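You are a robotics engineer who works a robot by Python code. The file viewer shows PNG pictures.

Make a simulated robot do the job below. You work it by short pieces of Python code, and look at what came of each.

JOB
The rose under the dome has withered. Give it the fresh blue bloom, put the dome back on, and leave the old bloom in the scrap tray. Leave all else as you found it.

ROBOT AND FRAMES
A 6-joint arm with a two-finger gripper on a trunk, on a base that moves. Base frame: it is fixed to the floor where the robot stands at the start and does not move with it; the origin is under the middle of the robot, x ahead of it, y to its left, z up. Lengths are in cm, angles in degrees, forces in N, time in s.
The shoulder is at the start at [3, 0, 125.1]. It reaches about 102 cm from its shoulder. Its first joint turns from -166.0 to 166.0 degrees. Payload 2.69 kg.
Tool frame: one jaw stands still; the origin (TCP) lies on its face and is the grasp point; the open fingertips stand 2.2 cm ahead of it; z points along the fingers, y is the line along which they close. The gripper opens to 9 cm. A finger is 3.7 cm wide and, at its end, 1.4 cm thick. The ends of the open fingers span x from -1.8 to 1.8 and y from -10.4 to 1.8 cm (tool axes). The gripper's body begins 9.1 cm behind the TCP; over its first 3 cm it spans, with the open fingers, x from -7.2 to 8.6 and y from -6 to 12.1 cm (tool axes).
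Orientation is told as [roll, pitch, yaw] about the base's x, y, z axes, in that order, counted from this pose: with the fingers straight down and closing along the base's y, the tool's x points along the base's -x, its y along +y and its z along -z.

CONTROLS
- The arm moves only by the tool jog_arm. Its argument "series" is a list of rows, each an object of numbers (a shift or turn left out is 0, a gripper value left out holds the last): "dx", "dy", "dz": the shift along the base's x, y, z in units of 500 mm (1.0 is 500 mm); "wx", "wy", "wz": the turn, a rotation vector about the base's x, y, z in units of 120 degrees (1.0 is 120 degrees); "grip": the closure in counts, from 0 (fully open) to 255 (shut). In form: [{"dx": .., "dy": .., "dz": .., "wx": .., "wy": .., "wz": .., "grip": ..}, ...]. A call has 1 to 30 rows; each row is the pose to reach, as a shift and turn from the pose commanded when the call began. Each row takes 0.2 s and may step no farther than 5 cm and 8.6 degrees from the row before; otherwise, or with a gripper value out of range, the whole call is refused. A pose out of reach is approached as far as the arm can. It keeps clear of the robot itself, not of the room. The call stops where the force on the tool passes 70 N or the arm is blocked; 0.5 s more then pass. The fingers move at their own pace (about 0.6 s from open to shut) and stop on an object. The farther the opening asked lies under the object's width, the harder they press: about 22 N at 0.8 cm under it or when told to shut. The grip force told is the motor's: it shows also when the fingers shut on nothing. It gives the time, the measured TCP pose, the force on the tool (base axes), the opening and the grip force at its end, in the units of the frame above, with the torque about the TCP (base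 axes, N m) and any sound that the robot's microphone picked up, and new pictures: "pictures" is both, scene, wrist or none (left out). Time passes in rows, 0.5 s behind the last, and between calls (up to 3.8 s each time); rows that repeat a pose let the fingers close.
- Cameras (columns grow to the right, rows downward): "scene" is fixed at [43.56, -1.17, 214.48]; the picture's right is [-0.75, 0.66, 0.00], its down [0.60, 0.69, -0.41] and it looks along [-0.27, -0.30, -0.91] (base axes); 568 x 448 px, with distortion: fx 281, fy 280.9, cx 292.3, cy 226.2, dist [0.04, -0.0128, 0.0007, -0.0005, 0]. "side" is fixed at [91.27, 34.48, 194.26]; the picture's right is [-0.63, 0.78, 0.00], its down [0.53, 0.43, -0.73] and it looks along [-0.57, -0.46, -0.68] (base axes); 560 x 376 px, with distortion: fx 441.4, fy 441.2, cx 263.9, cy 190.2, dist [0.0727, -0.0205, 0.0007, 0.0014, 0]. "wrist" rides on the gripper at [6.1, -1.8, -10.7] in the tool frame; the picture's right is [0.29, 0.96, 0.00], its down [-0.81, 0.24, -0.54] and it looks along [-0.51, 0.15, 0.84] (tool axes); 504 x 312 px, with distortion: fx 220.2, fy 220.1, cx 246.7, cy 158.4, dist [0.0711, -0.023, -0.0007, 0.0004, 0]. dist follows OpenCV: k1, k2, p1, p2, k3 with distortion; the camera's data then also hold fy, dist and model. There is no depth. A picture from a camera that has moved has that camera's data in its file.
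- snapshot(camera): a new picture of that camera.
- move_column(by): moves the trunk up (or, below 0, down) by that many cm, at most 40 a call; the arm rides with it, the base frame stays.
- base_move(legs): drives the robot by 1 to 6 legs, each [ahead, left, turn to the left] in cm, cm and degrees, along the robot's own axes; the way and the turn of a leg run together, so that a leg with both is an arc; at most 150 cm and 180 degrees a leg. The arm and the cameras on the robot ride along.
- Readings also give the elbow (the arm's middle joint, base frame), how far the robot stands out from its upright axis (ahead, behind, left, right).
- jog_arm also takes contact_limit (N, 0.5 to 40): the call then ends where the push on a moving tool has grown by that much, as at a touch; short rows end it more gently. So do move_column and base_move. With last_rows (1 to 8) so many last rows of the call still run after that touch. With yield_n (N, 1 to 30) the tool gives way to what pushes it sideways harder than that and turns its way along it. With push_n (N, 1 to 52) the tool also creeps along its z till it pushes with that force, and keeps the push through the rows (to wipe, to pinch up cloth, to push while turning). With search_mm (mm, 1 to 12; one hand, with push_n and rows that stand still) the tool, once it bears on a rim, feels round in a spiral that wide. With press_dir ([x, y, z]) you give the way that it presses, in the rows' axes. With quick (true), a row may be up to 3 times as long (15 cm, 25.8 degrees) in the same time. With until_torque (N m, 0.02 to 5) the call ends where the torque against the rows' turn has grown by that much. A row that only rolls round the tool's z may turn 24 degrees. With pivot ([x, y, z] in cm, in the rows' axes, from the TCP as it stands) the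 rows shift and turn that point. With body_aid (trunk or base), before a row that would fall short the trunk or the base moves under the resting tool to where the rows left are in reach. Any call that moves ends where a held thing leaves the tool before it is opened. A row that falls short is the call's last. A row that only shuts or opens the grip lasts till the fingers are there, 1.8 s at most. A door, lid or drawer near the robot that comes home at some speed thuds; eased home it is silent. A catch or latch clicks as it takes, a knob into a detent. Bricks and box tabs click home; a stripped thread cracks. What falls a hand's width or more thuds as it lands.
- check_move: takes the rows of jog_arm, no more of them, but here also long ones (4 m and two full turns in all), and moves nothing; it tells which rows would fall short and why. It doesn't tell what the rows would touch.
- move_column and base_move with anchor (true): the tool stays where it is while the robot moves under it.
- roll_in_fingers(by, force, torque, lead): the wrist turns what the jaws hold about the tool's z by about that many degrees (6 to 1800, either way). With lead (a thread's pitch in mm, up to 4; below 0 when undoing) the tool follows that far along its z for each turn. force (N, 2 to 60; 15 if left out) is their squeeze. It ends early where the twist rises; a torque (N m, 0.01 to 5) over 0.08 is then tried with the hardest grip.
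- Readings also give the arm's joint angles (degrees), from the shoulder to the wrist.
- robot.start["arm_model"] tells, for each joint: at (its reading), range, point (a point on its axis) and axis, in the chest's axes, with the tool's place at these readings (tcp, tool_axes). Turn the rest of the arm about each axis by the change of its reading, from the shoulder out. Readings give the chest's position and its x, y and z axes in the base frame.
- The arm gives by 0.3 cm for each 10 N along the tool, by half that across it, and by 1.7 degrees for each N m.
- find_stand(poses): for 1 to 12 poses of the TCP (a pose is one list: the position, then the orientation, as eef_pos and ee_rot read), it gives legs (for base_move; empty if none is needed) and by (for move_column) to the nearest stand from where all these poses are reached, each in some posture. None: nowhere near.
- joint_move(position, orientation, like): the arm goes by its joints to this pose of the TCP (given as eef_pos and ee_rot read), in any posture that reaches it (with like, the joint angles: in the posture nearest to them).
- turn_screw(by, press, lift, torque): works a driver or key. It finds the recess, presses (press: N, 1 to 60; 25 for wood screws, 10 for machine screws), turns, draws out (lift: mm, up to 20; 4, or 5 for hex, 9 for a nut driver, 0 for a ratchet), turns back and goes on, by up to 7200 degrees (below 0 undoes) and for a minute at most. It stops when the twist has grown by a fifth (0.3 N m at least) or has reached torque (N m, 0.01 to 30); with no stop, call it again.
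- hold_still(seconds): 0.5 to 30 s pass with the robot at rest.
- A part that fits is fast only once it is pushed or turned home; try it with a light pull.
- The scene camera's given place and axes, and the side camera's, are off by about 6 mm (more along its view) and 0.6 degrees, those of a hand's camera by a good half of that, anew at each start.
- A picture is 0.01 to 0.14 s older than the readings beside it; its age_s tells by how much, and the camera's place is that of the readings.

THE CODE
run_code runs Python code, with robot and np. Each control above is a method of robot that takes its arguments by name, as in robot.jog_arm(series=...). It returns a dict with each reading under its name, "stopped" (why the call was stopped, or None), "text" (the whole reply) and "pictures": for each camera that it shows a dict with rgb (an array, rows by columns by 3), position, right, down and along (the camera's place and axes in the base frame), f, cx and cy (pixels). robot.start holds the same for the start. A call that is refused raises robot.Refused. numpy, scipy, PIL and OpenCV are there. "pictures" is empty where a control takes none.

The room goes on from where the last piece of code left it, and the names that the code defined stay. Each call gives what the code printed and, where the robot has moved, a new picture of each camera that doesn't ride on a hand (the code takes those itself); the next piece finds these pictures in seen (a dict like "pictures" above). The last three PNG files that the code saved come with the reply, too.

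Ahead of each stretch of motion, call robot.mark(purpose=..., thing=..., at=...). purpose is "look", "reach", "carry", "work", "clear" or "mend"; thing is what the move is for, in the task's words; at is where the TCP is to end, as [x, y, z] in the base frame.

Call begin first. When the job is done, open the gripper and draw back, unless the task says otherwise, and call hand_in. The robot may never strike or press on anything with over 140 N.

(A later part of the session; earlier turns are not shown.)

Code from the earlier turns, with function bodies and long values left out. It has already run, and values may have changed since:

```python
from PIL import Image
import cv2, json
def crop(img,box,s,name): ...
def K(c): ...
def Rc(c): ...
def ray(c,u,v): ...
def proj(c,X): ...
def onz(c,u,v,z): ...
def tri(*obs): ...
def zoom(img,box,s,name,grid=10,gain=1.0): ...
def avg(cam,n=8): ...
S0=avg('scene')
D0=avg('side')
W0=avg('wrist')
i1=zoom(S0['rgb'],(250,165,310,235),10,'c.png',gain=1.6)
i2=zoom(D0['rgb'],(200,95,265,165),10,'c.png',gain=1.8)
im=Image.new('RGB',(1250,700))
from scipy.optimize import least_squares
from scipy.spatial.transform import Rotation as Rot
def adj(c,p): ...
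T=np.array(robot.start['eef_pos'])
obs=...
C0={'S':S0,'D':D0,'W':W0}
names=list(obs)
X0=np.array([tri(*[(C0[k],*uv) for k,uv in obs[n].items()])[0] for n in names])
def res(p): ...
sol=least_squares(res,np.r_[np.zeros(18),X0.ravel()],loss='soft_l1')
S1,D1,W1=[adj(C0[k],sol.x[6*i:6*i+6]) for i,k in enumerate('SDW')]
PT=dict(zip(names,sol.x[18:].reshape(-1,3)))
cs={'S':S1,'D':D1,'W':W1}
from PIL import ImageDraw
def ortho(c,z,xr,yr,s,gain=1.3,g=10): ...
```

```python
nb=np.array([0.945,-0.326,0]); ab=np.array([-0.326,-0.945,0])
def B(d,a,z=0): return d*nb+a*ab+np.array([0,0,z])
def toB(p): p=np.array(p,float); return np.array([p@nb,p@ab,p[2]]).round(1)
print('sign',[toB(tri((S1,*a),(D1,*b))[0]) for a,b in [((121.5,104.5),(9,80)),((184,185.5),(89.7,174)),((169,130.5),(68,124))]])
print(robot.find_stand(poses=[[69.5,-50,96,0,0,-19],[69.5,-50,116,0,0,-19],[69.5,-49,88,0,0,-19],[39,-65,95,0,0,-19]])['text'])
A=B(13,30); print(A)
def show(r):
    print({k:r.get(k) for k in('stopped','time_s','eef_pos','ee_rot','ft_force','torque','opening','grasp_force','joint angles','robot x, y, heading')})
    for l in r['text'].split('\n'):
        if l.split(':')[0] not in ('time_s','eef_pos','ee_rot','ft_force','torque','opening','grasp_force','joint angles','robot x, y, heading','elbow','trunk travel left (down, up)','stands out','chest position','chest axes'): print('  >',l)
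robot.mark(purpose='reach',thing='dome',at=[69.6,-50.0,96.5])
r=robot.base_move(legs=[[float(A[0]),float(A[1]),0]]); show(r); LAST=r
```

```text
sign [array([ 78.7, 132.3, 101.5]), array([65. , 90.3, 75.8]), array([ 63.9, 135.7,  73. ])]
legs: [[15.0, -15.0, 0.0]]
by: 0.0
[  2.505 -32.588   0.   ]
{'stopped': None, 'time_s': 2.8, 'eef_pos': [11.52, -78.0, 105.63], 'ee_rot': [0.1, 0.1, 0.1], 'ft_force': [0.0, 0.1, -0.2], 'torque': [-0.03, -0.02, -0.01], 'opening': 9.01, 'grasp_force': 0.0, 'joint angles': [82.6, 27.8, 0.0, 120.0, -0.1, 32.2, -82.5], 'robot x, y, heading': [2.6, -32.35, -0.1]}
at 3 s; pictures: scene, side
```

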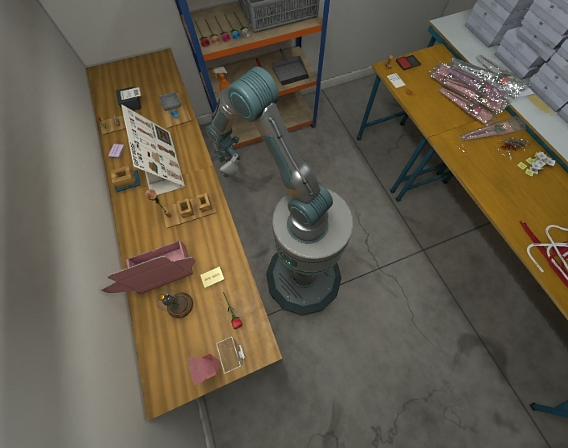

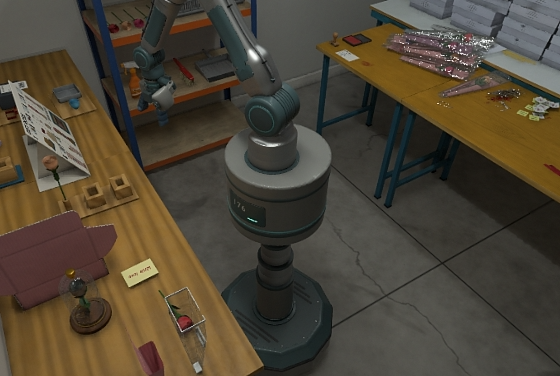

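```python
from scipy.interpolate import CubicSpline, PchipInterpolator
Wa=avg('wrist',4)
R0=np.diag([-1.,1,-1])
def RT(rpy): return Rot.from_euler('xyz',rpy,degrees=True)
def rows_for(wps,rpy=None,grip=None,step=4.0,p0=None,r0=None,g0=None,ease=True,gspan=(0,1),rspan=(0,1),nmin=2):
    p0=np.array(LAST['eef_pos'] if p0 is None else p0,float); r0=RT(LAST['ee_rot'] if r0 is None else r0)
    pts=np.array([p0]+[np.array(w,float) for w in wps])
    s=np.r_[0,np.cumsum(np.maximum(np.linalg.norm(np.diff(pts,axis=0),axis=1),1e-4))]
    f=PchipInterpolator(s,pts) if len(pts)>2 else (lambda t: pts[0]+np.outer(np.atleast_1d(t)/s[-1],pts[1]-pts[0]))
    ss=np.linspace(0,s[-1],400); Q=f(ss); L=np.r_[0,np.cumsum(np.linalg.norm(np.diff(Q,axis=0),axis=1))]
    rv=(RT(rpy)*r0.inv()).as_rotvec(degrees=True) if rpy is not None else np.zeros(3)
    for n in range(nmin,200):
        t=(np.arange(n)+.5)/n
        v=np.minimum(1,np.minimum((np.arange(n)+1)/3,(n-np.arange(n))/3)) if ease else np.ones(n)
        u=np.cumsum(v)/v.sum()
        ur=np.clip((u-rspan[0])/(rspan[1]-rspan[0]),0,1)
        if np.max(np.diff(np.r_[0,u]))*L[-1]<=step and np.max(np.diff(np.r_[0,ur]))*np.linalg.norm(rv)<=7.5: break
    rows=[]
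    for ui,uri in zip(u,ur):
        p=np.array([np.interp(ui*L[-1],L,Q[:,k]) for k in range(3)]) if L[-1]>1e-6 else p0
        d=(p-p0)/50; w_=rv*uri/120
        row=dict(dx=d[0],dy=d[1],dz=d[2],wx=w_[0],wy=w_[1],wz=w_[2])
        if grip is not None:
            ug=np.clip((ui-gspan[0])/(gspan[1]-gspan[0]),0,1)
            if g0 is None:
                if ui>=gspan[0]: row['grip']=grip
            else: row['grip']=round(g0+(grip-g0)*ug)
        rows.append({k:float(v) for k,v in row.items()})
    return rows
def go(rows,**kw):
    global LAST
    r=robot.jog_arm(series=rows,**kw); LAST=r; show(r); return r
YAW=-19
rows=rows_for([B(48,48,109),B(60,28,110),B(70,24.3,109)],[0,0,YAW],grip=90,step=4.5)
print(len(rows)); print(robot.check_move(series=rows)['text'])
r=go(rows)
Wb=avg('wrist'); Db=avg('side',4); Sb=avg('scene',4)
zoom(Wb['rgb'],(0,0,504,312),3,'a.png',grid=20,gain=1.5)
zoom(Wa['rgb'],(0,0,504,312),2,'b.png',grid=20,gain=1.5)
```

```text
16
every row is in reach
{'stopped': None, 'time_s': 7.1, 'eef_pos': [58.18, -45.79, 109.16], 'ee_rot': [-0.1, -0.1, -19.0], 'ft_force': [-0.2, -1.0, 0.4], 'torque': [-0.01, 0.02, 0.01], 'opening': 5.78, 'grasp_force': 0.1, 'joint angles': [14.3, 32.2, 0.0, 103.6, -0.1, 43.9, 4.8], 'robot x, y, heading': [2.6, -32.35, -0.1]}
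  > joints allow a turn about the tool's z of: [160.0, -170.0]
at 7 s; pictures: scene, side, a.png, b.png
```

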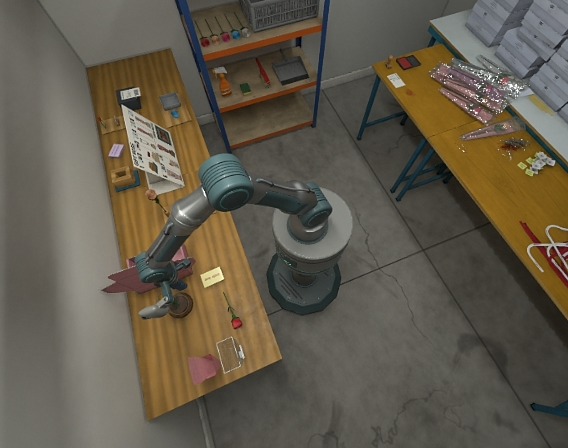

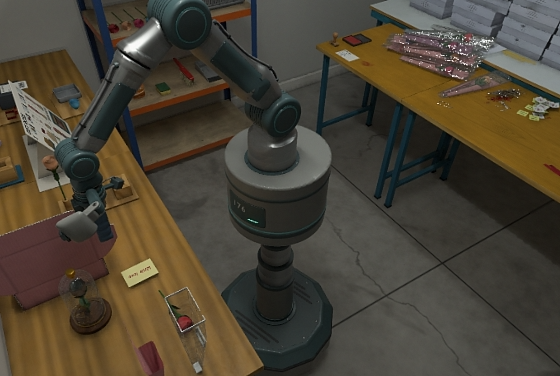

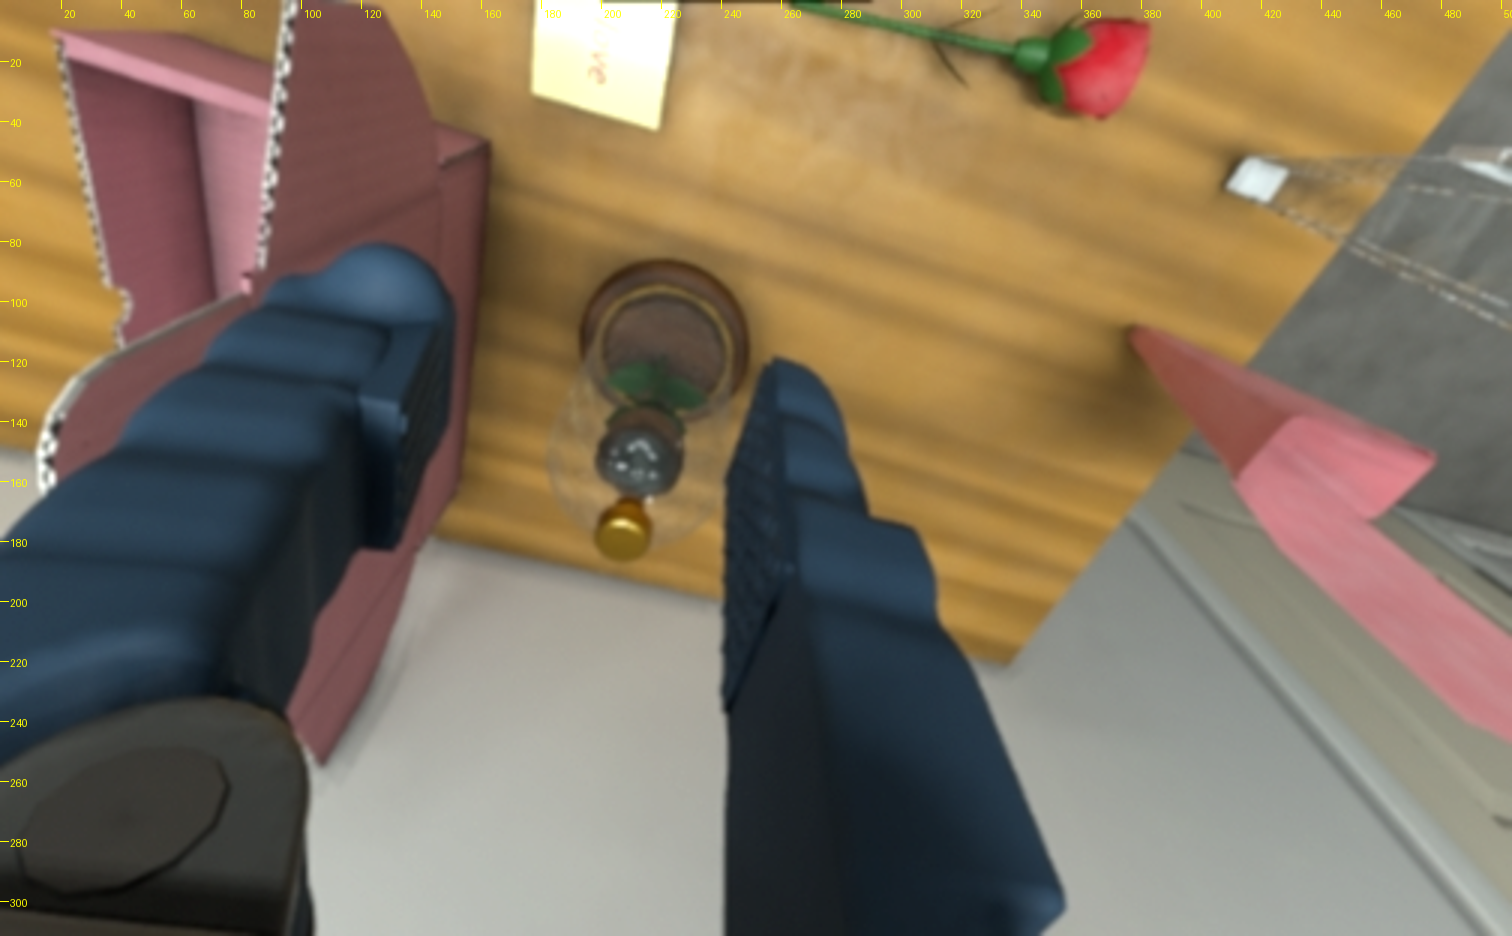

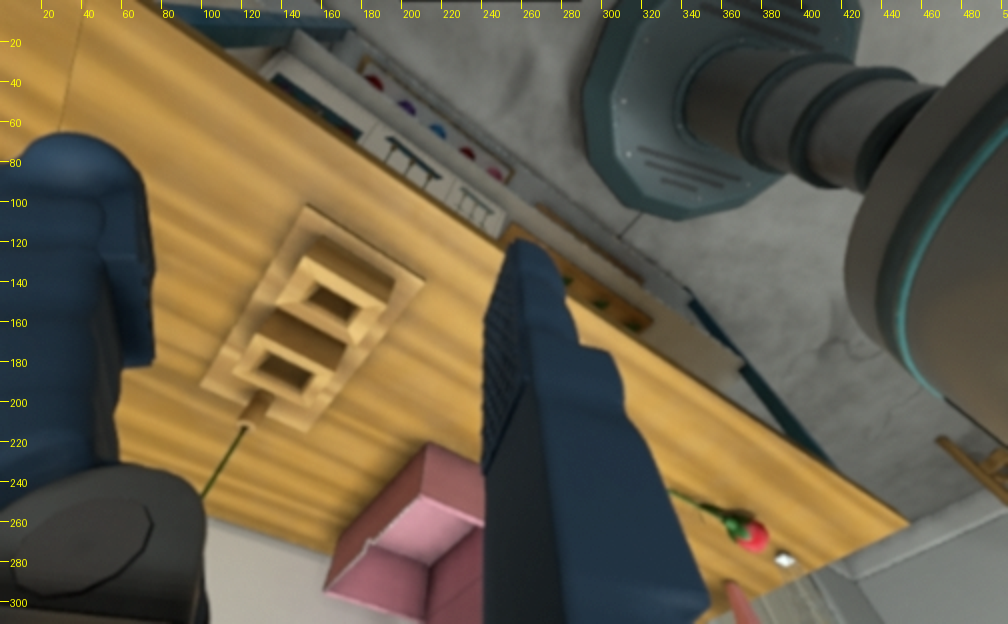

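```python
zoom(Wb['rgb'],(170,75,260,195),9,'a.png',grid=10,gain=1.9)
zoom(Wb['rgb'],(130,0,250,70),9,'b.png',grid=10,gain=1.2)
i1=zoom(Db['rgb'],(45,180,135,300),7,'c.png',gain=1.8)
i2=zoom(Sb['rgb'],(125,245,205,335),8,'c.png',gain=1.6)
im=Image.new('RGB',(1270,840));im.paste(i1,(0,0));im.paste(i2,(630,0));im.save('c.png')
for n in ('knob','old','base','c1','c2','boxc','red'): print(n,proj(Wb,PT[n]).round(1))
print(proj(D1,[np.array(LAST['eef_pos'])+[0,0,-2.2]]),proj(D0,[np.array(LAST['eef_pos'])+[0,0,-2.2]]))
print({a:b for a,b in Wb.items() if a!='rgb'})
```

```text
knob [[207.2 178.8]]
old [[214.  152.3]]
base [[221.2 118.3]]
c1 [[178.1  36. ]]
c2 [[219.4  47.2]]
boxc [[163.5  51.2]]
red [[367.5  25.2]]
[[108.74719727 232.92664746]] [[104.20118951 237.83152545]]
{'position': array([ 51.75, -45.35, 119.89]), 'right': array([ 0.0413,  0.9991, -0.0015]), 'down': array([ 0.8424, -0.034 ,  0.5378]), 'along': array([ 0.5373, -0.0234, -0.8431]), 'f': 220.2, 'cx': 246.7, 'cy': 158.4, 'fy': 220.1, 'dist': array([ 0.0711, -0.023 , -0.0007,  0.0004,  0.    ]), 'model': 'radial', 'age_s': 0.033}
at 7 s; pictures: a.png, b.png, c.png
```

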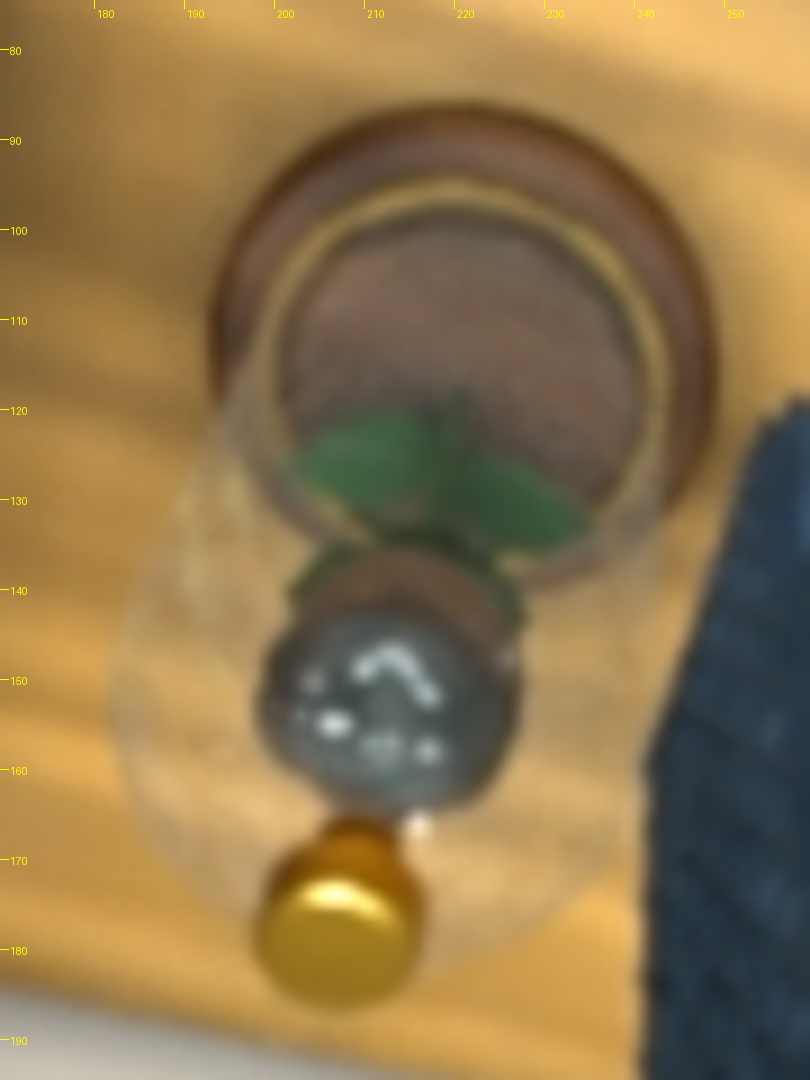

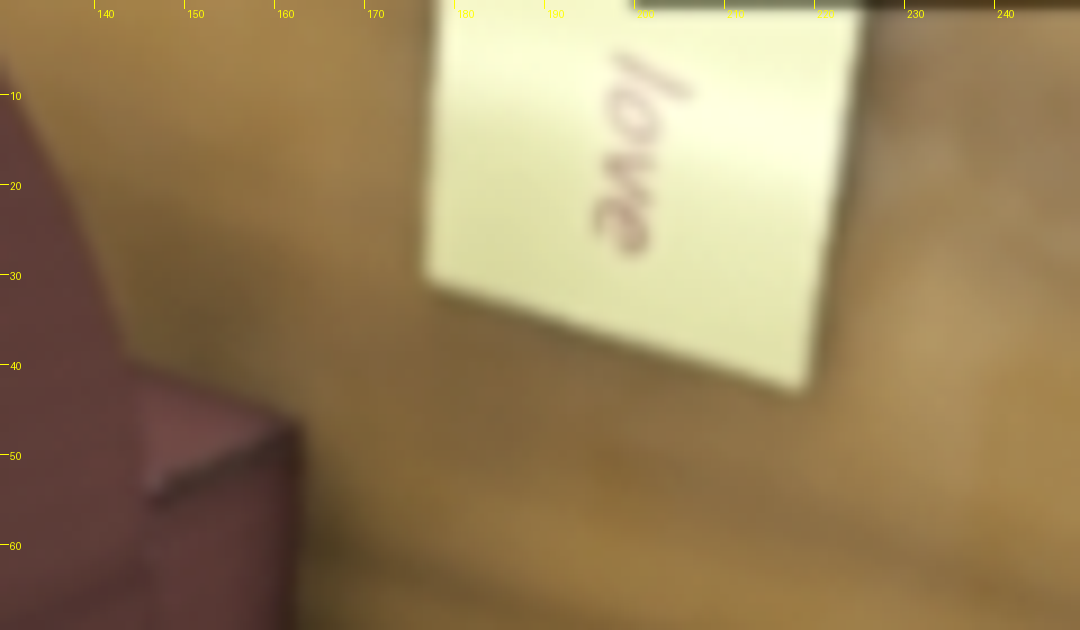

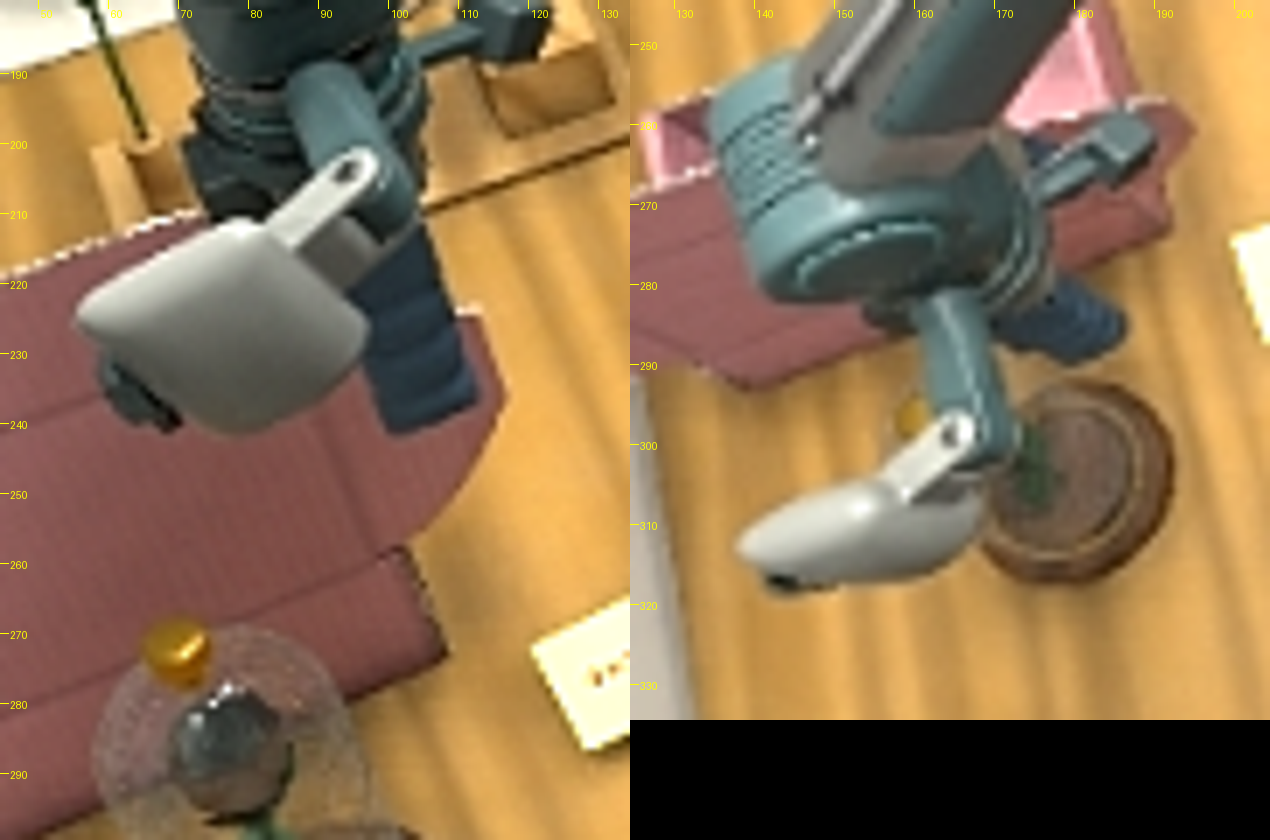

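```python
def adjw(c,p):
    d=dict(c); Rm=Rc(c).T
    Rn=Rm@Rot.from_rotvec(np.radians(p[3:6])).as_matrix()
    d['position']=c['position']+Rm@p[:3]; d['right'],d['down'],d['along']=Rn.T
    return d
C0={'S':S0,'D':D0,'W':W0,'Wa':Wa,'Wb':Wb}
obs['c1']['Wb']=(176.5,30.7); obs['c2']['Wb']=(219.3,43.3); obs['boxc']['Wb']=(163,46.5)
obs['knob']['Wb']=(207.3,176.8)
obs.pop('old'); obs.pop('base')
obs['ring']={'S':(178.2,304),'D':(88.7,312.3),'Wb':(220.7,116.3),'W':(169,265)}
obs['h1']['Wa']=(152.5,101.5)
obs['h2']={'S':(166,226.7),'Wa':(100,191.5)}
obs.pop('h2')
obs['corner']['Wa']=(454.5,261)
obs['red']['Wb']=(367,21.5); obs['red']['Wa']=(377,267)
obs['white']={'D':(197,366.5),'Wb':(419.5,58),'Wa':(392.5,279.5)}
Tb=np.array(LAST['eef_pos']); 
fix=[('D',Tb+RT([0,0,-19]).apply([0,1.0,-2.2]),(106.2,239.3)),('D',T+[0,1.0,-2.2],(236.3,157)),('S',Tb+RT([0,0,-19]).apply([0,0.7,-2.2]),(183,287))]
def BA(verbose=True):
    names=list(obs); wk=[k for k in C0 if k[0]=='W']
    X0=np.array([tri(*[(C0[k],*uv) for k,uv in obs[n].items()])[0] for n in names])
    nw=len(wk)
    def cams(p):
        cs={'S':adj(S0,p[:6]),'D':adj(D0,p[6:12])}
        for i,k in enumerate(wk): cs[k]=adj(adjw(C0[k],p[12:18]),p[18+6*i:24+6*i])
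        return cs
    def res(p):
        cs=cams(p); X=p[18+6*nw:].reshape(-1,3); r=[]
        for k in cs:
            idx=[i for i,n in enumerate(names) if k in obs[n]]
            if idx: r+=list(((proj(cs[k],X[idx])-np.array([obs[names[i]][k] for i in idx]))/0.5).ravel())
        for k,x,uv in fix: r+=list((proj(cs[k],x)[0]-uv)/1.0)
        r+=list(p[:6]/([.45]*3+[.4]*3))+list(p[6:12]/([.45]*3+[.4]*3))+list(p[12:18]/([.25]*3+[.3]*3))
        for i in range(nw): r+=list(p[18+6*i:24+6*i]/([.08]*3+[.1]*3))
        g=lambda n:X[names.index(n)]
        r+=[(g('b1')[2]-g('corner')[2]-0.5)/0.4,(g('h1')[2]-g('corner')[2]-0.5)/0.4,(g('boxc')[2]-g('corner')[2])/0.4]
        r+=list((g('knob')[:2]-g('ring')[:2])/0.15)
        return np.array(r)
    sol=least_squares(res,np.r_[np.zeros(18+6*nw),X0.ravel()],loss='soft_l1')
    cs=cams(sol.x); PT=dict(zip(names,sol.x[18+6*nw:].reshape(-1,3)))
    print(sol.x[:18+6*nw].reshape(-1,6).round(2),sol.cost)
    if verbose:
        for n in names: print(n,PT[n].round(2),{k:(proj(cs[k],PT[n])[0]-uv).round(1).tolist() for k,uv in obs[n].items()})
        for k,x,uv in fix: print(k,proj(cs[k],x)[0]-uv)
    return cs,PT,sol.x[12:18]
cs,PT,WP=BA()
```

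```text
[[-0.06  0.44  0.12  0.04  0.63 -0.2 ]
 [-0.1   0.11 -0.11  0.05 -0.09  0.41]
 [-0.09 -0.17 -0.43 -0.07  0.31  0.07]
 [-0.02  0.    0.02  0.03 -0.02  0.02]
 [ 0.01  0.03 -0.03  0.04  0.01 -0.04]
 [-0.03 -0.05  0.02 -0.04  0.02  0.03]] 109.05780827359115
c1 [ 53.25 -57.02  77.22] {'S': [0.1, -0.1], 'D': [-0.2, -0.5], 'W': [0.0, -0.2], 'Wb': [0.2, 0.1]}
c2 [ 55.24 -50.21  77.15] {'S': [0.0, -0.0], 'D': [-0.1, 0.1], 'W': [0.1, 0.1], 'Wb': [-0.1, -0.1]}
c3 [ 45.63 -47.42  77.07] {'S': [-0.0, 0.0], 'D': [0.3, 0.1], 'W': [-0.2, 0.1]}
c4 [ 43.57 -54.29  77.12] {'S': [-0.2, 0.1], 'D': [0.1, -0.1], 'W': [-0.0, -0.0]}
stemtip [ 49.67 -42.74  76.19] {'S': [0.0, 0.3], 'D': [0.0, -0.1], 'W': [-0.1, -0.0]}
boxc [ 55.59 -60.31  76.05] {'S': [0.5, 0.5], 'D': [0.2, 0.1], 'W': [-0.0, -0.1], 'Wb': [-0.2, 0.2]}
knob [ 68.27 -51.11  97.71] {'S': [0.1, 0.0], 'D': [-0.1, -0.1], 'Wb': [-0.2, -0.1]}
blue [   6.25 -153.57   79.48] {'S': [0.1, 0.0], 'D': [-0.0, -0.0]}
t1 [   5.78 -172.66   79.62] {'S': [0.1, 0.0], 'D': [-0.1, -0.0]}
t2 [  -3.76 -169.28   80.04] {'S': [0.3, 0.1], 'D': [-0.2, -0.1]}
t3 [  -0.76 -159.02   80.1 ] {'S': [-0.1, -0.0], 'D': [0.1, 0.0]}
t4 [   8.74 -162.19   79.81] {'S': [-0.4, -0.1], 'D': [0.2, 0.1]}
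b1 [-6.000e-02 -1.465e+02  7.609e+01] {'S': [0.0, -0.3], 'D': [0.0, 0.3]}
b2 [  15.48 -149.84   76.87] {'S': [0.0, 0.0], 'D': [-0.0, -0.0]}
corner [47.23 -2.08 75.45] {'S': [-0.2, 0.2], 'D': [-0.2, -0.1], 'W': [0.5, 0.0], 'Wa': [-0.0, -0.2]}
h1 [ 25.3  -92.63  68.66] {'S': [-5.7, -9.4], 'D': [-10.9, -0.5], 'Wa': [10.0, -0.1]}
sign [  30.95 -106.21   76.94] {'S': [-0.1, -0.0], 'D': [0.1, 0.0]}
peach [ 47.01 -95.53  99.03] {'S': [0.6, 0.1], 'D': [-0.3, -0.1]}
lid1 [ 57.62 -61.22 106.15] {'S': [-0.9, -0.1], 'D': [0.4, 0.1]}
flap [ 50.18 -57.94  91.34] {'S': [0.1, 0.0], 'D': [-0.1, -0.0]}
flap2 [ 50.18 -57.8   96.81] {'S': [-0.1, -0.0], 'D': [0.1, 0.0]}
cb1 [ 60.49 -20.81 105.68] {'S': [0.2, 0.0], 'D': [-0.1, -0.0]}
cb2 [ 55.32 -19.05 105.45] {'S': [0.2, 0.0], 'D': [-0.1, -0.0]}
cb3 [ 58.66  -9.49 105.76] {'S': [0.1, 0.0], 'D': [-0.0, -0.0]}
cb4 [ 63.9  -11.38 105.71] {'S': [-0.2, -0.0], 'D': [0.1, 0.0]}
red [ 53.21 -26.73  78.88] {'S': [-0.1, -0.1], 'D': [0.0, 0.7], 'Wb': [0.1, -0.5], 'Wa': [-2.1, 0.9]}
ring [ 68.22 -51.33  77.59] {'S': [0.8, -0.0], 'D': [0.7, 0.7], 'Wb': [-0.1, 0.3], 'W': [-0.1, 0.3]}
white [ 59.38 -15.31  76.87] {'D': [-0.2, 0.0], 'Wb': [0.0, 0.0], 'Wa': [0.2, -0.1]}
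D [ 1.09295182 -0.83434427]
D [ 1.44686516 -0.19775596]
S [-0.19934773 -0.61971643]
at 7 s; pictures: none, as the robot has not moved
```

```python
obs['h1']['Wa']=(212,139); obs['red'].pop('Wa')
cs,PT,WP=BA(False)
for n in ('knob','ring','corner','blue','t1','t2','t3','t4','b1','h1'): print(n,PT[n].round(2))
ax=(PT['knob'][:2]+PT['ring'][:2])/2
def circ(cx,cy,z,r,n=60):
    t=np.linspace(0,2*np.pi,n); return np.c_[cx+r*np.cos(t),cy+r*np.sin(t),np.full(n,z)]
def overlay(c,box,s,curves,name=None,gain=1.8):
    im=zoom(c['rgb'],box,s,'tmp.jpg',gain=gain); d=ImageDraw.Draw(im)
    for cv,col in curves:
        uv=(proj(c,cv)-box[:2]+.5)*s
        if len(uv)>1: d.line([tuple(p) for p in uv],fill=col)
        else: d.ellipse([uv[0,0]-2,uv[0,1]-2,uv[0,0]+2,uv[0,1]+2],fill=col)
    if name: im.save(name)
    return im
for z in (98.5,98,97,96,95,94,93,92,91,90,89,88,87,86,78,77,76): print(z,[proj(cs[k],[*ax,z])[0].round(1).tolist() for k in('Wb','D','W')])
cv=[(circ(*ax,97.9,1.15),'red'),(circ(*ax,90.8,4.3),'cyan'),(circ(*ax,77.6,4.4),'cyan'),(circ(*ax,76.8,5.8),'white'),(circ(*ax,90.8,2.1),'lime')]
i1=overlay(cs['Wb'],(170,75,260,195),7,cv); i2=overlay(cs['D'],(50,258,120,345),9,cv)
im=Image.new('RGB',(1270,840));im.paste(i1,(0,0));im.paste(i2,(630,0));im.save('c.png')
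```

```text
[[-0.09  0.15  0.07  0.23  0.55 -0.42]
 [-0.09 -0.37  0.08  0.24 -0.17  0.2 ]
 [-0.02 -0.14 -0.56 -0.14  0.38  0.09]
 [-0.01  0.03  0.01  0.08 -0.01  0.03]
 [ 0.01 -0.02  0.01 -0.02 -0.02 -0.01]
 [-0.03 -0.01 -0.    0.    0.02 -0.02]] 18.271368928955866
knob [ 68.18 -50.95  97.89]
ring [ 68.16 -51.13  77.77]
corner [47.29 -1.9  75.68]
blue [   5.94 -152.91   79.19]
t1 [   5.4  -171.97   79.25]
t2 [  -4.11 -168.55   79.67]
t3 [  -1.08 -158.33   79.77]
t4 [   8.39 -161.53   79.49]
b1 [-9.0000e-02 -1.4529e+02  7.6250e+01]
h1 [ 27.05 -80.38  76.58]
98.5 [[205.7, 179.6], [68.8, 270.3], [139.6, 360.4]]
98 [[206.3, 177.2], [69.3, 271.4], [140.5, 357.3]]
97 [[207.5, 172.5], [70.4, 273.7], [142.4, 351.2]]
96 [[208.5, 168.1], [71.5, 276.0], [144.3, 345.3]]
95 [[209.6, 163.9], [72.6, 278.2], [146.0, 339.6]]
94 [[210.5, 160.0], [73.7, 280.4], [147.7, 334.1]]
93 [[211.5, 156.2], [74.7, 282.6], [149.4, 328.8]]
92 [[212.3, 152.7], [75.8, 284.8], [151.0, 323.6]]
91 [[213.1, 149.3], [76.8, 286.9], [152.6, 318.6]]
90 [[213.9, 146.1], [77.9, 289.0], [154.1, 313.8]]
89 [[214.7, 143.0], [78.9, 291.1], [155.5, 309.1]]
88 [[215.4, 140.1], [79.9, 293.2], [156.9, 304.6]]
87 [[216.0, 137.3], [80.9, 295.2], [158.3, 300.2]]
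86 [[216.7, 134.7], [81.8, 297.3], [159.6, 296.0]]
78 [[221.0, 116.9], [89.3, 312.7], [168.9, 266.2]]
77 [[221.4, 115.1], [90.2, 314.6], [170.0, 262.9]]
76 [[221.9, 113.3], [91.0, 316.4], [171.0, 259.7]]
at 7 s; pictures: c.png
```

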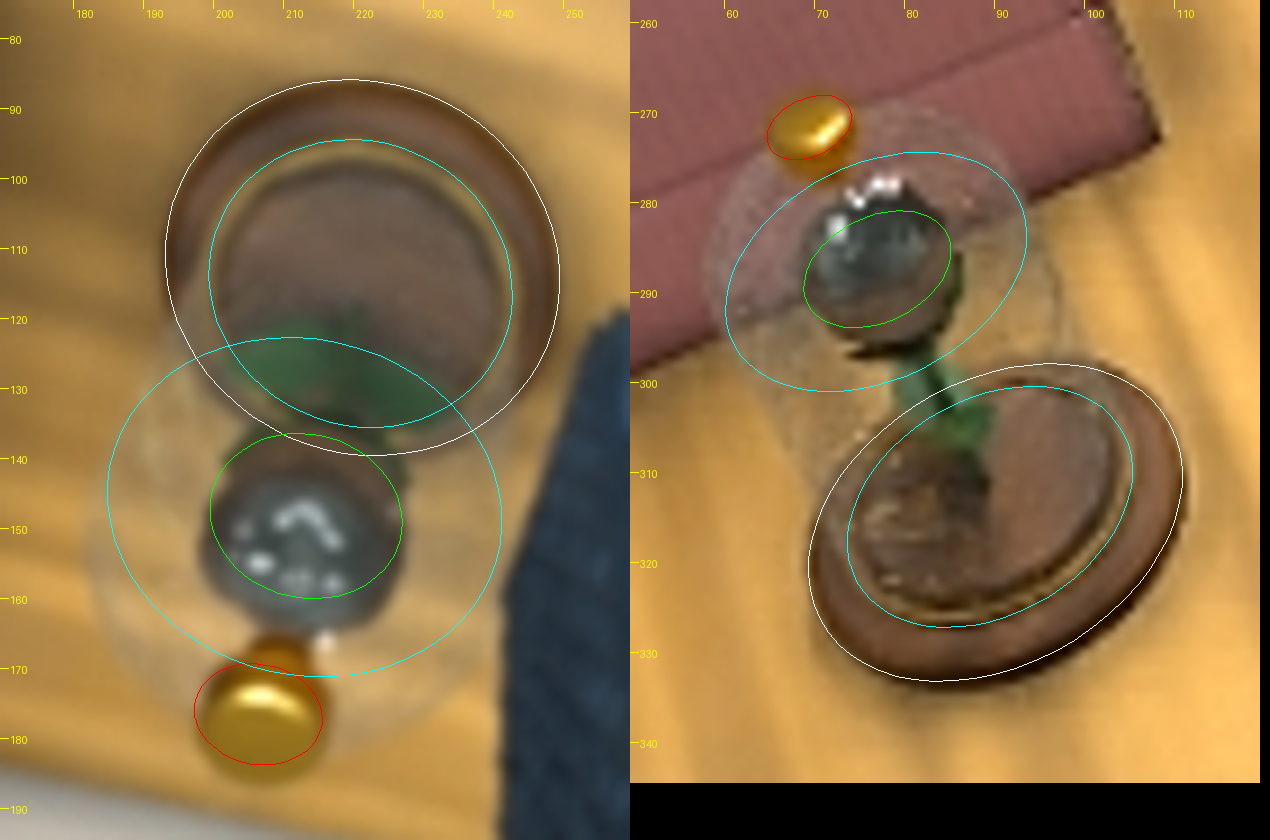

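```python
ty=RT([0,0,YAW]).apply([0,1,0]); fw=RT([0,0,YAW]).apply([1,0,0])
kn=np.array([68.2,-50.95,0])
tgt=kn+ty*1.5+[0,0,102.3]
mid=tgt-fw*3+[0,0,3.2]
r=go(rows_for([mid,tgt],[0,0,YAW],grip=135,step=3))
def wshot(n=6): return avg('wrist',n)
Wc=wshot(); Dc=avg('side',4)
c=adjw(Wc,WP)
cv=[(circ(*kn[:2],97.9,1.15),'red'),(circ(*kn[:2],91.5,4.4),'cyan'),(circ(*kn[:2],77.6,4.4),'cyan'),(circ(*kn[:2],76.8,5.8),'white')]
overlay(c,(150,20,320,200),6,cv,'a.png')
zoom(Dc['rgb'],(20,215,130,335),8,'b.png',gain=1.8)
```

```text
{'stopped': None, 'time_s': 8.9, 'eef_pos': [68.57, -49.49, 102.29], 'ee_rot': [-0.1, 0.0, -19.1], 'ft_force': [0.3, -0.6, 0.2], 'torque': [0.05, -0.02, 0.0], 'opening': 4.19, 'grasp_force': 0.0, 'joint angles': [15.2, 50.7, 0.0, 79.9, -0.1, 49.3, 3.9], 'robot x, y, heading': [2.6, -32.35, -0.1]}
  > joints allow a turn about the tool's z of: [160.0, -170.0]
at 9 s; pictures: scene, side, a.png, b.png
```

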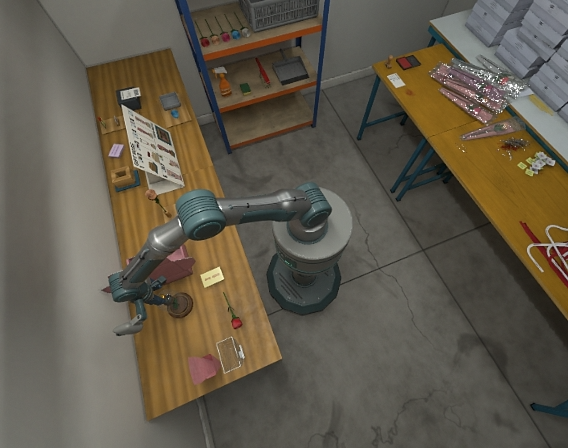

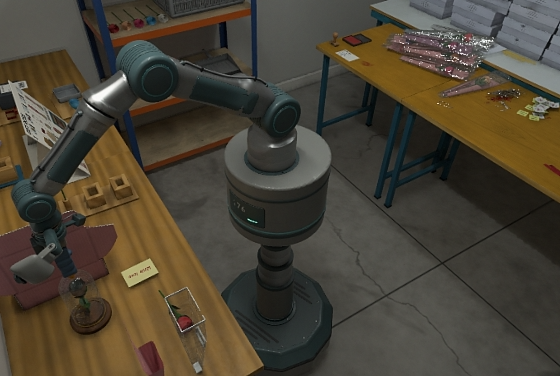

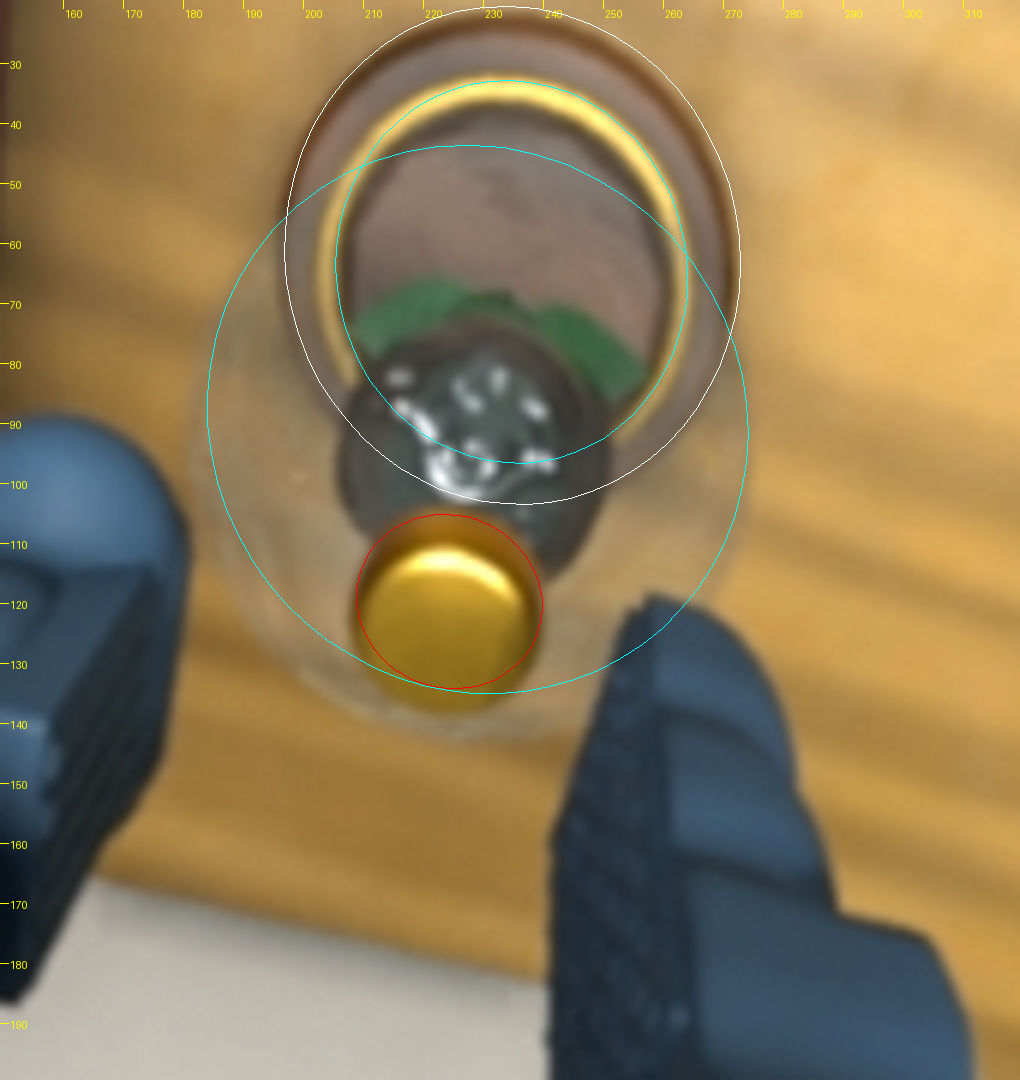

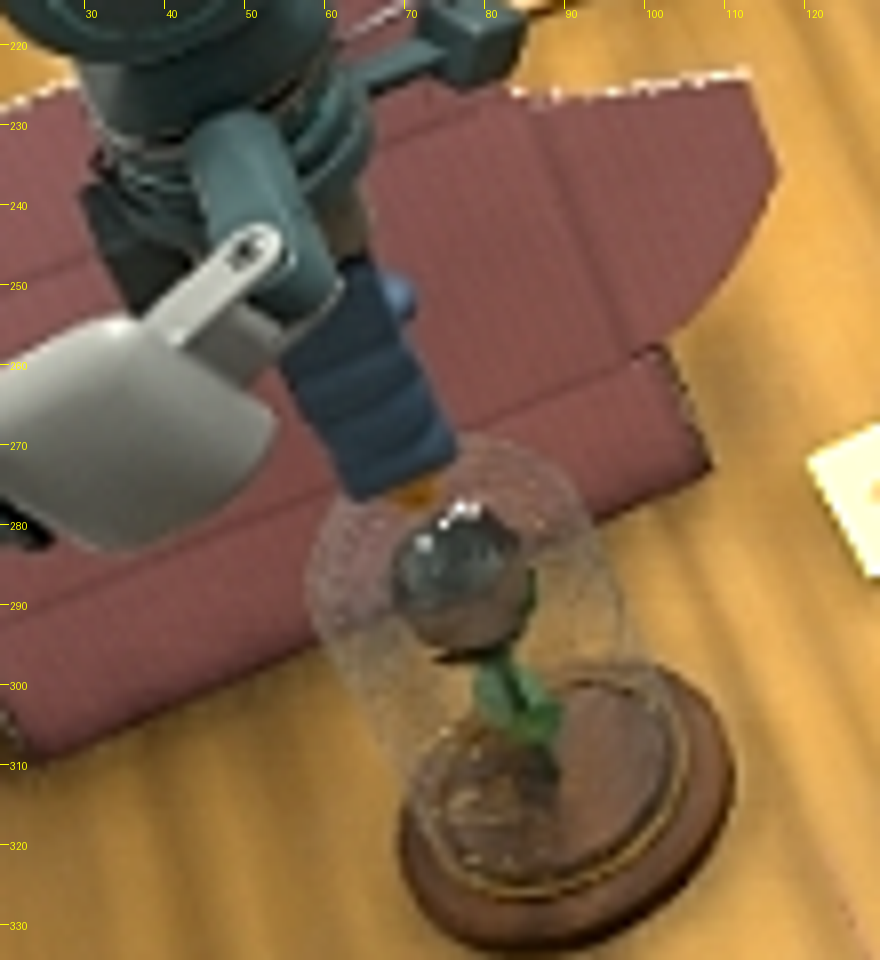

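```python
def toolpts(r,pts):
    return np.array(r['eef_pos'])+RT(r['ee_rot']).apply((R0@np.array(pts,float).T).T)
rc=LAST
pts=[[1.85,0,2.2],[-1.85,0,2.2],[1.85,0,0],[-1.85,0,0],[1.85,0,-2.2],[-1.85,0,-2.2],[-1.85,0,-6]]
print(proj(Wc,toolpts(rc,pts)).round(1)); print(proj(adjw(Wc,WP),toolpts(rc,pts)).round(1))
for p in (np.zeros(6),WP):
    print(tri((adjw(Wb,p),206.8,179.6),(adjw(Wc,p),223.4,124.5)), tri((adjw(Wb,p),220.7,116.3),(adjw(Wc,p),233.1,65)))
zoom(Wc['rgb'],(200,100,300,260),6,'a.png',gain=3.5)
```

```text
[[254.  108.4]
 [237.5 158.2]
 [255.2 123.1]
 [236.3 177.6]
 [256.9 143.4]
 [234.6 203.4]
 [229.8 276.8]]
[[252.5 112.2]
 [236.7 159.7]
 [253.7 126.8]
 [235.6 178.6]
 [255.3 146.8]
 [234.2 203.4]
 [230.1 272.2]]
(array([ 68.73, -51.12,  97.89]), [array([-0., -0.]), array([ 0., -0.])]) (array([ 67.96, -51.28,  78.63]), [array([-0.3, -0.1]), array([0.4, 0.1])])
(array([ 68.37, -50.98,  98.29]), [array([-0.3, -0.1]), array([0.5, 0.1])]) (array([ 67.65, -51.02,  79.04]), [array([-0.5, -0.1]), array([0.7, 0.2])])
at 9 s; pictures: a.png
```

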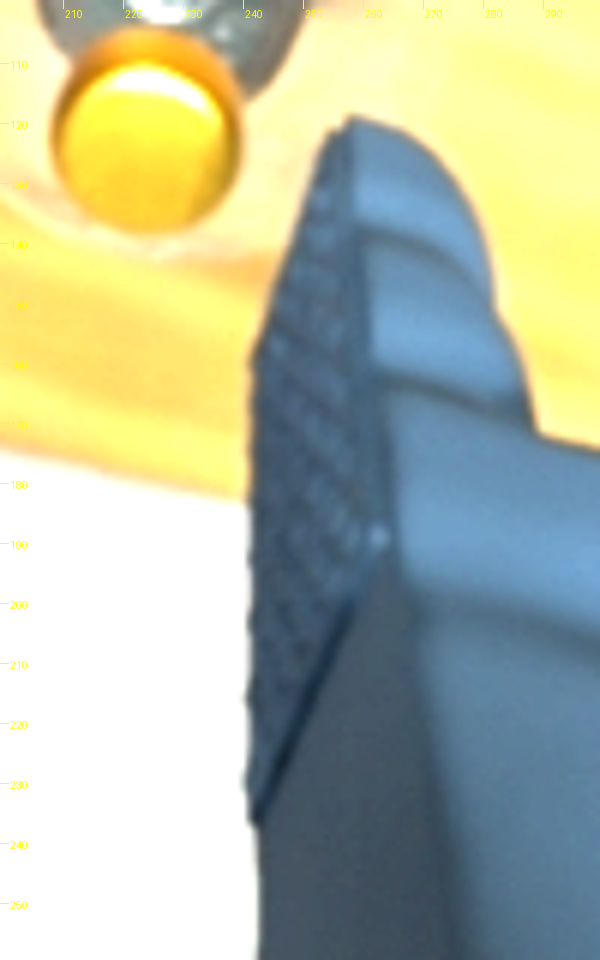

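```python
kn=np.array([68.4,-51.0,0])
tgt=kn+ty*1.2+[0,0,98.4]
r=go(rows_for([kn+ty*1.3+[0,0,100.5],tgt],[0,0,YAW],step=1.0),contact_limit=4)
Wd=wshot(4); rd=LAST
if not r['stopped']:
    r=go([{'grip':170},{'grip':255},{'grip':255}])
We=wshot(4); re_=LAST
i1=zoom(Wd['rgb'],(150,30,310,220),4,'tmp.jpg',gain=1.8); i2=zoom(We['rgb'],(150,30,310,220),4,'tmp.jpg',gain=1.8)
im=Image.new('RGB',(1280,760));im.paste(i1,(0,0));im.paste(i2,(640,0));im.save('a.png')
```

```text
{'stopped': None, 'time_s': 11.0, 'eef_pos': [68.9, -49.83, 98.4], 'ee_rot': [-0.1, -0.1, -19.1], 'ft_force': [-0.9, 0.3, 0.0], 'torque': [0.03, -0.03, -0.01], 'opening': 4.19, 'grasp_force': 0.0, 'joint angles': [15.4, 54.6, 0.0, 78.8, -0.1, 46.3, 3.6], 'robot x, y, heading': [2.6, -32.35, -0.1]}
  > joints allow a turn about the tool's z of: [170.0, -170.0]
{'stopped': None, 'time_s': 12.1, 'eef_pos': [68.97, -49.85, 98.3], 'ee_rot': [0.8, 0.1, -18.9], 'ft_force': [0.6, 1.5, -1.1], 'torque': [0.49, -0.14, 0.03], 'opening': 2.26, 'grasp_force': 21.6, 'joint angles': [15.8, 54.6, 0.0, 78.9, 1.3, 46.3, 2.3], 'robot x, y, heading': [2.6, -32.34, -0.1]}
  > mean force: [0.38, 1.0, 0.23]
  > joints allow a turn about the tool's z of: [170.0, -170.0]
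at 12 s; pictures: scene, side, a.png
```

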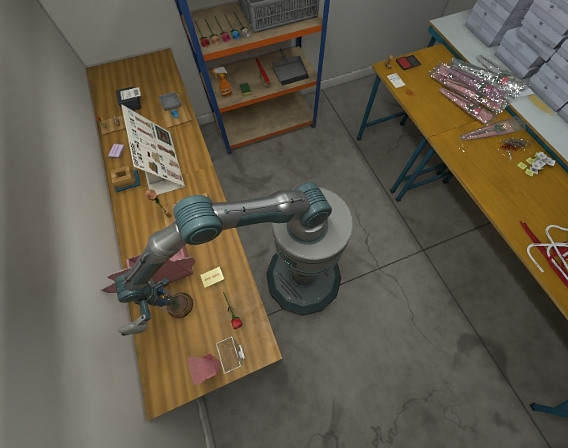

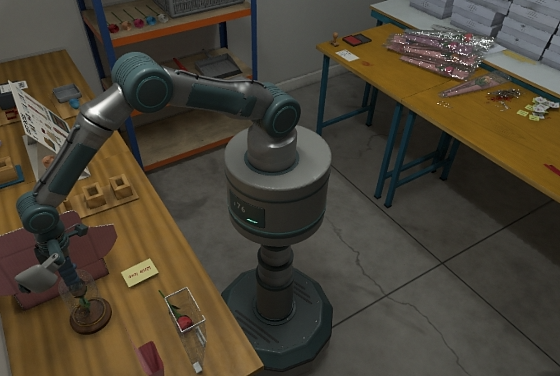

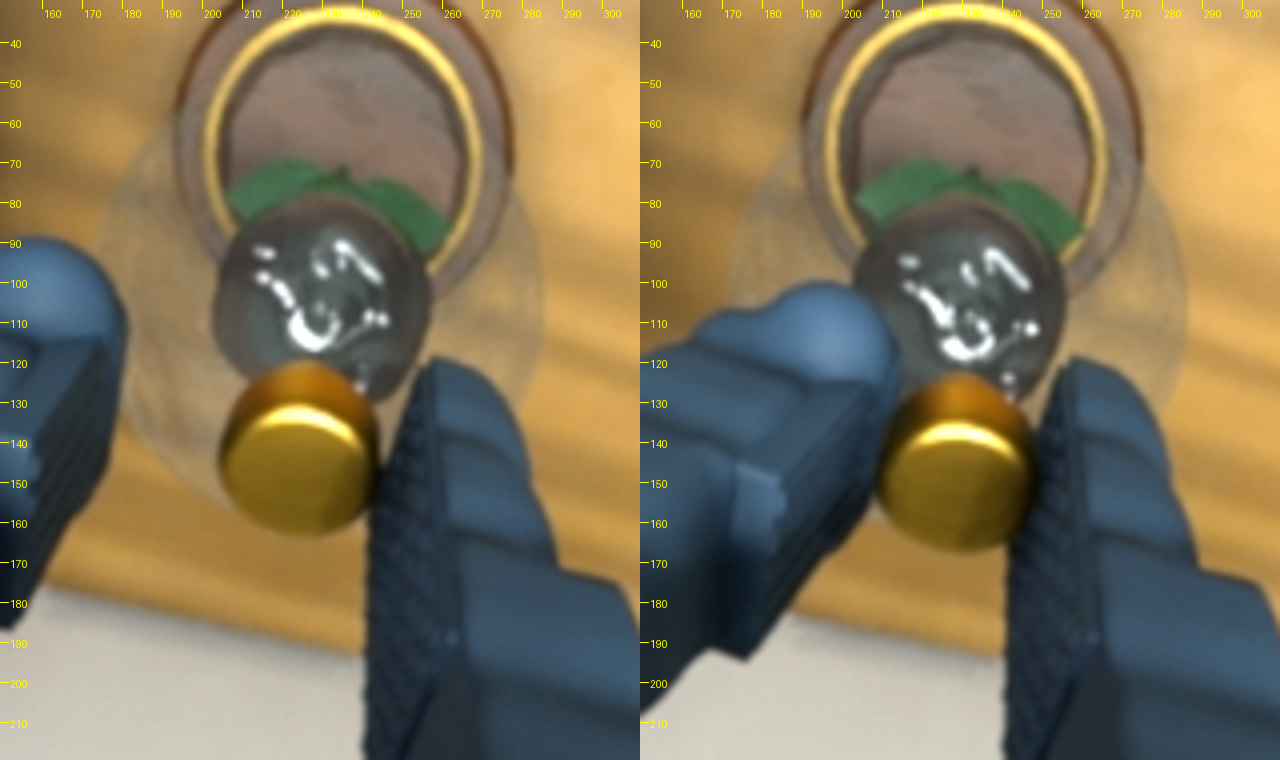

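```python
DOME_PICK=np.array(rd['eef_pos'])
park=B(58,49)
robot.mark(purpose='carry',thing='dome',at=[float(park[0]),float(park[1]),96.5])
r=go([{'dz':d/50} for d in (0.3,0.8,1.5,2.3,3.0)],contact_limit=12)
Wf=wshot(4); Df=avg('side',4); rf=LAST
i1=zoom(Wf['rgb'],(150,0,310,200),4,'tmp.jpg',gain=1.8); i2=zoom(Df['rgb'],(40,245,120,345),8,'tmp.jpg',gain=1.8)
im=Image.new('RGB',(1280,800));im.paste(i1,(0,0));im.paste(i2,(640,0));im.save('a.png')
```

```text
{'stopped': None, 'time_s': 13.9, 'eef_pos': [68.95, -49.74, 101.18], 'ee_rot': [0.8, 0.3, -19.0], 'ft_force': [0.1, 2.5, -2.5], 'torque': [0.41, -0.14, -0.04], 'opening': 2.08, 'grasp_force': 21.5, 'joint angles': [15.7, 52.0, 0.0, 79.1, 1.1, 48.9, 2.7], 'robot x, y, heading': [2.6, -32.35, -0.1]}
  > joints allow a turn about the tool's z of: [170.0, -170.0]
at 14 s; pictures: scene, side, a.png
```

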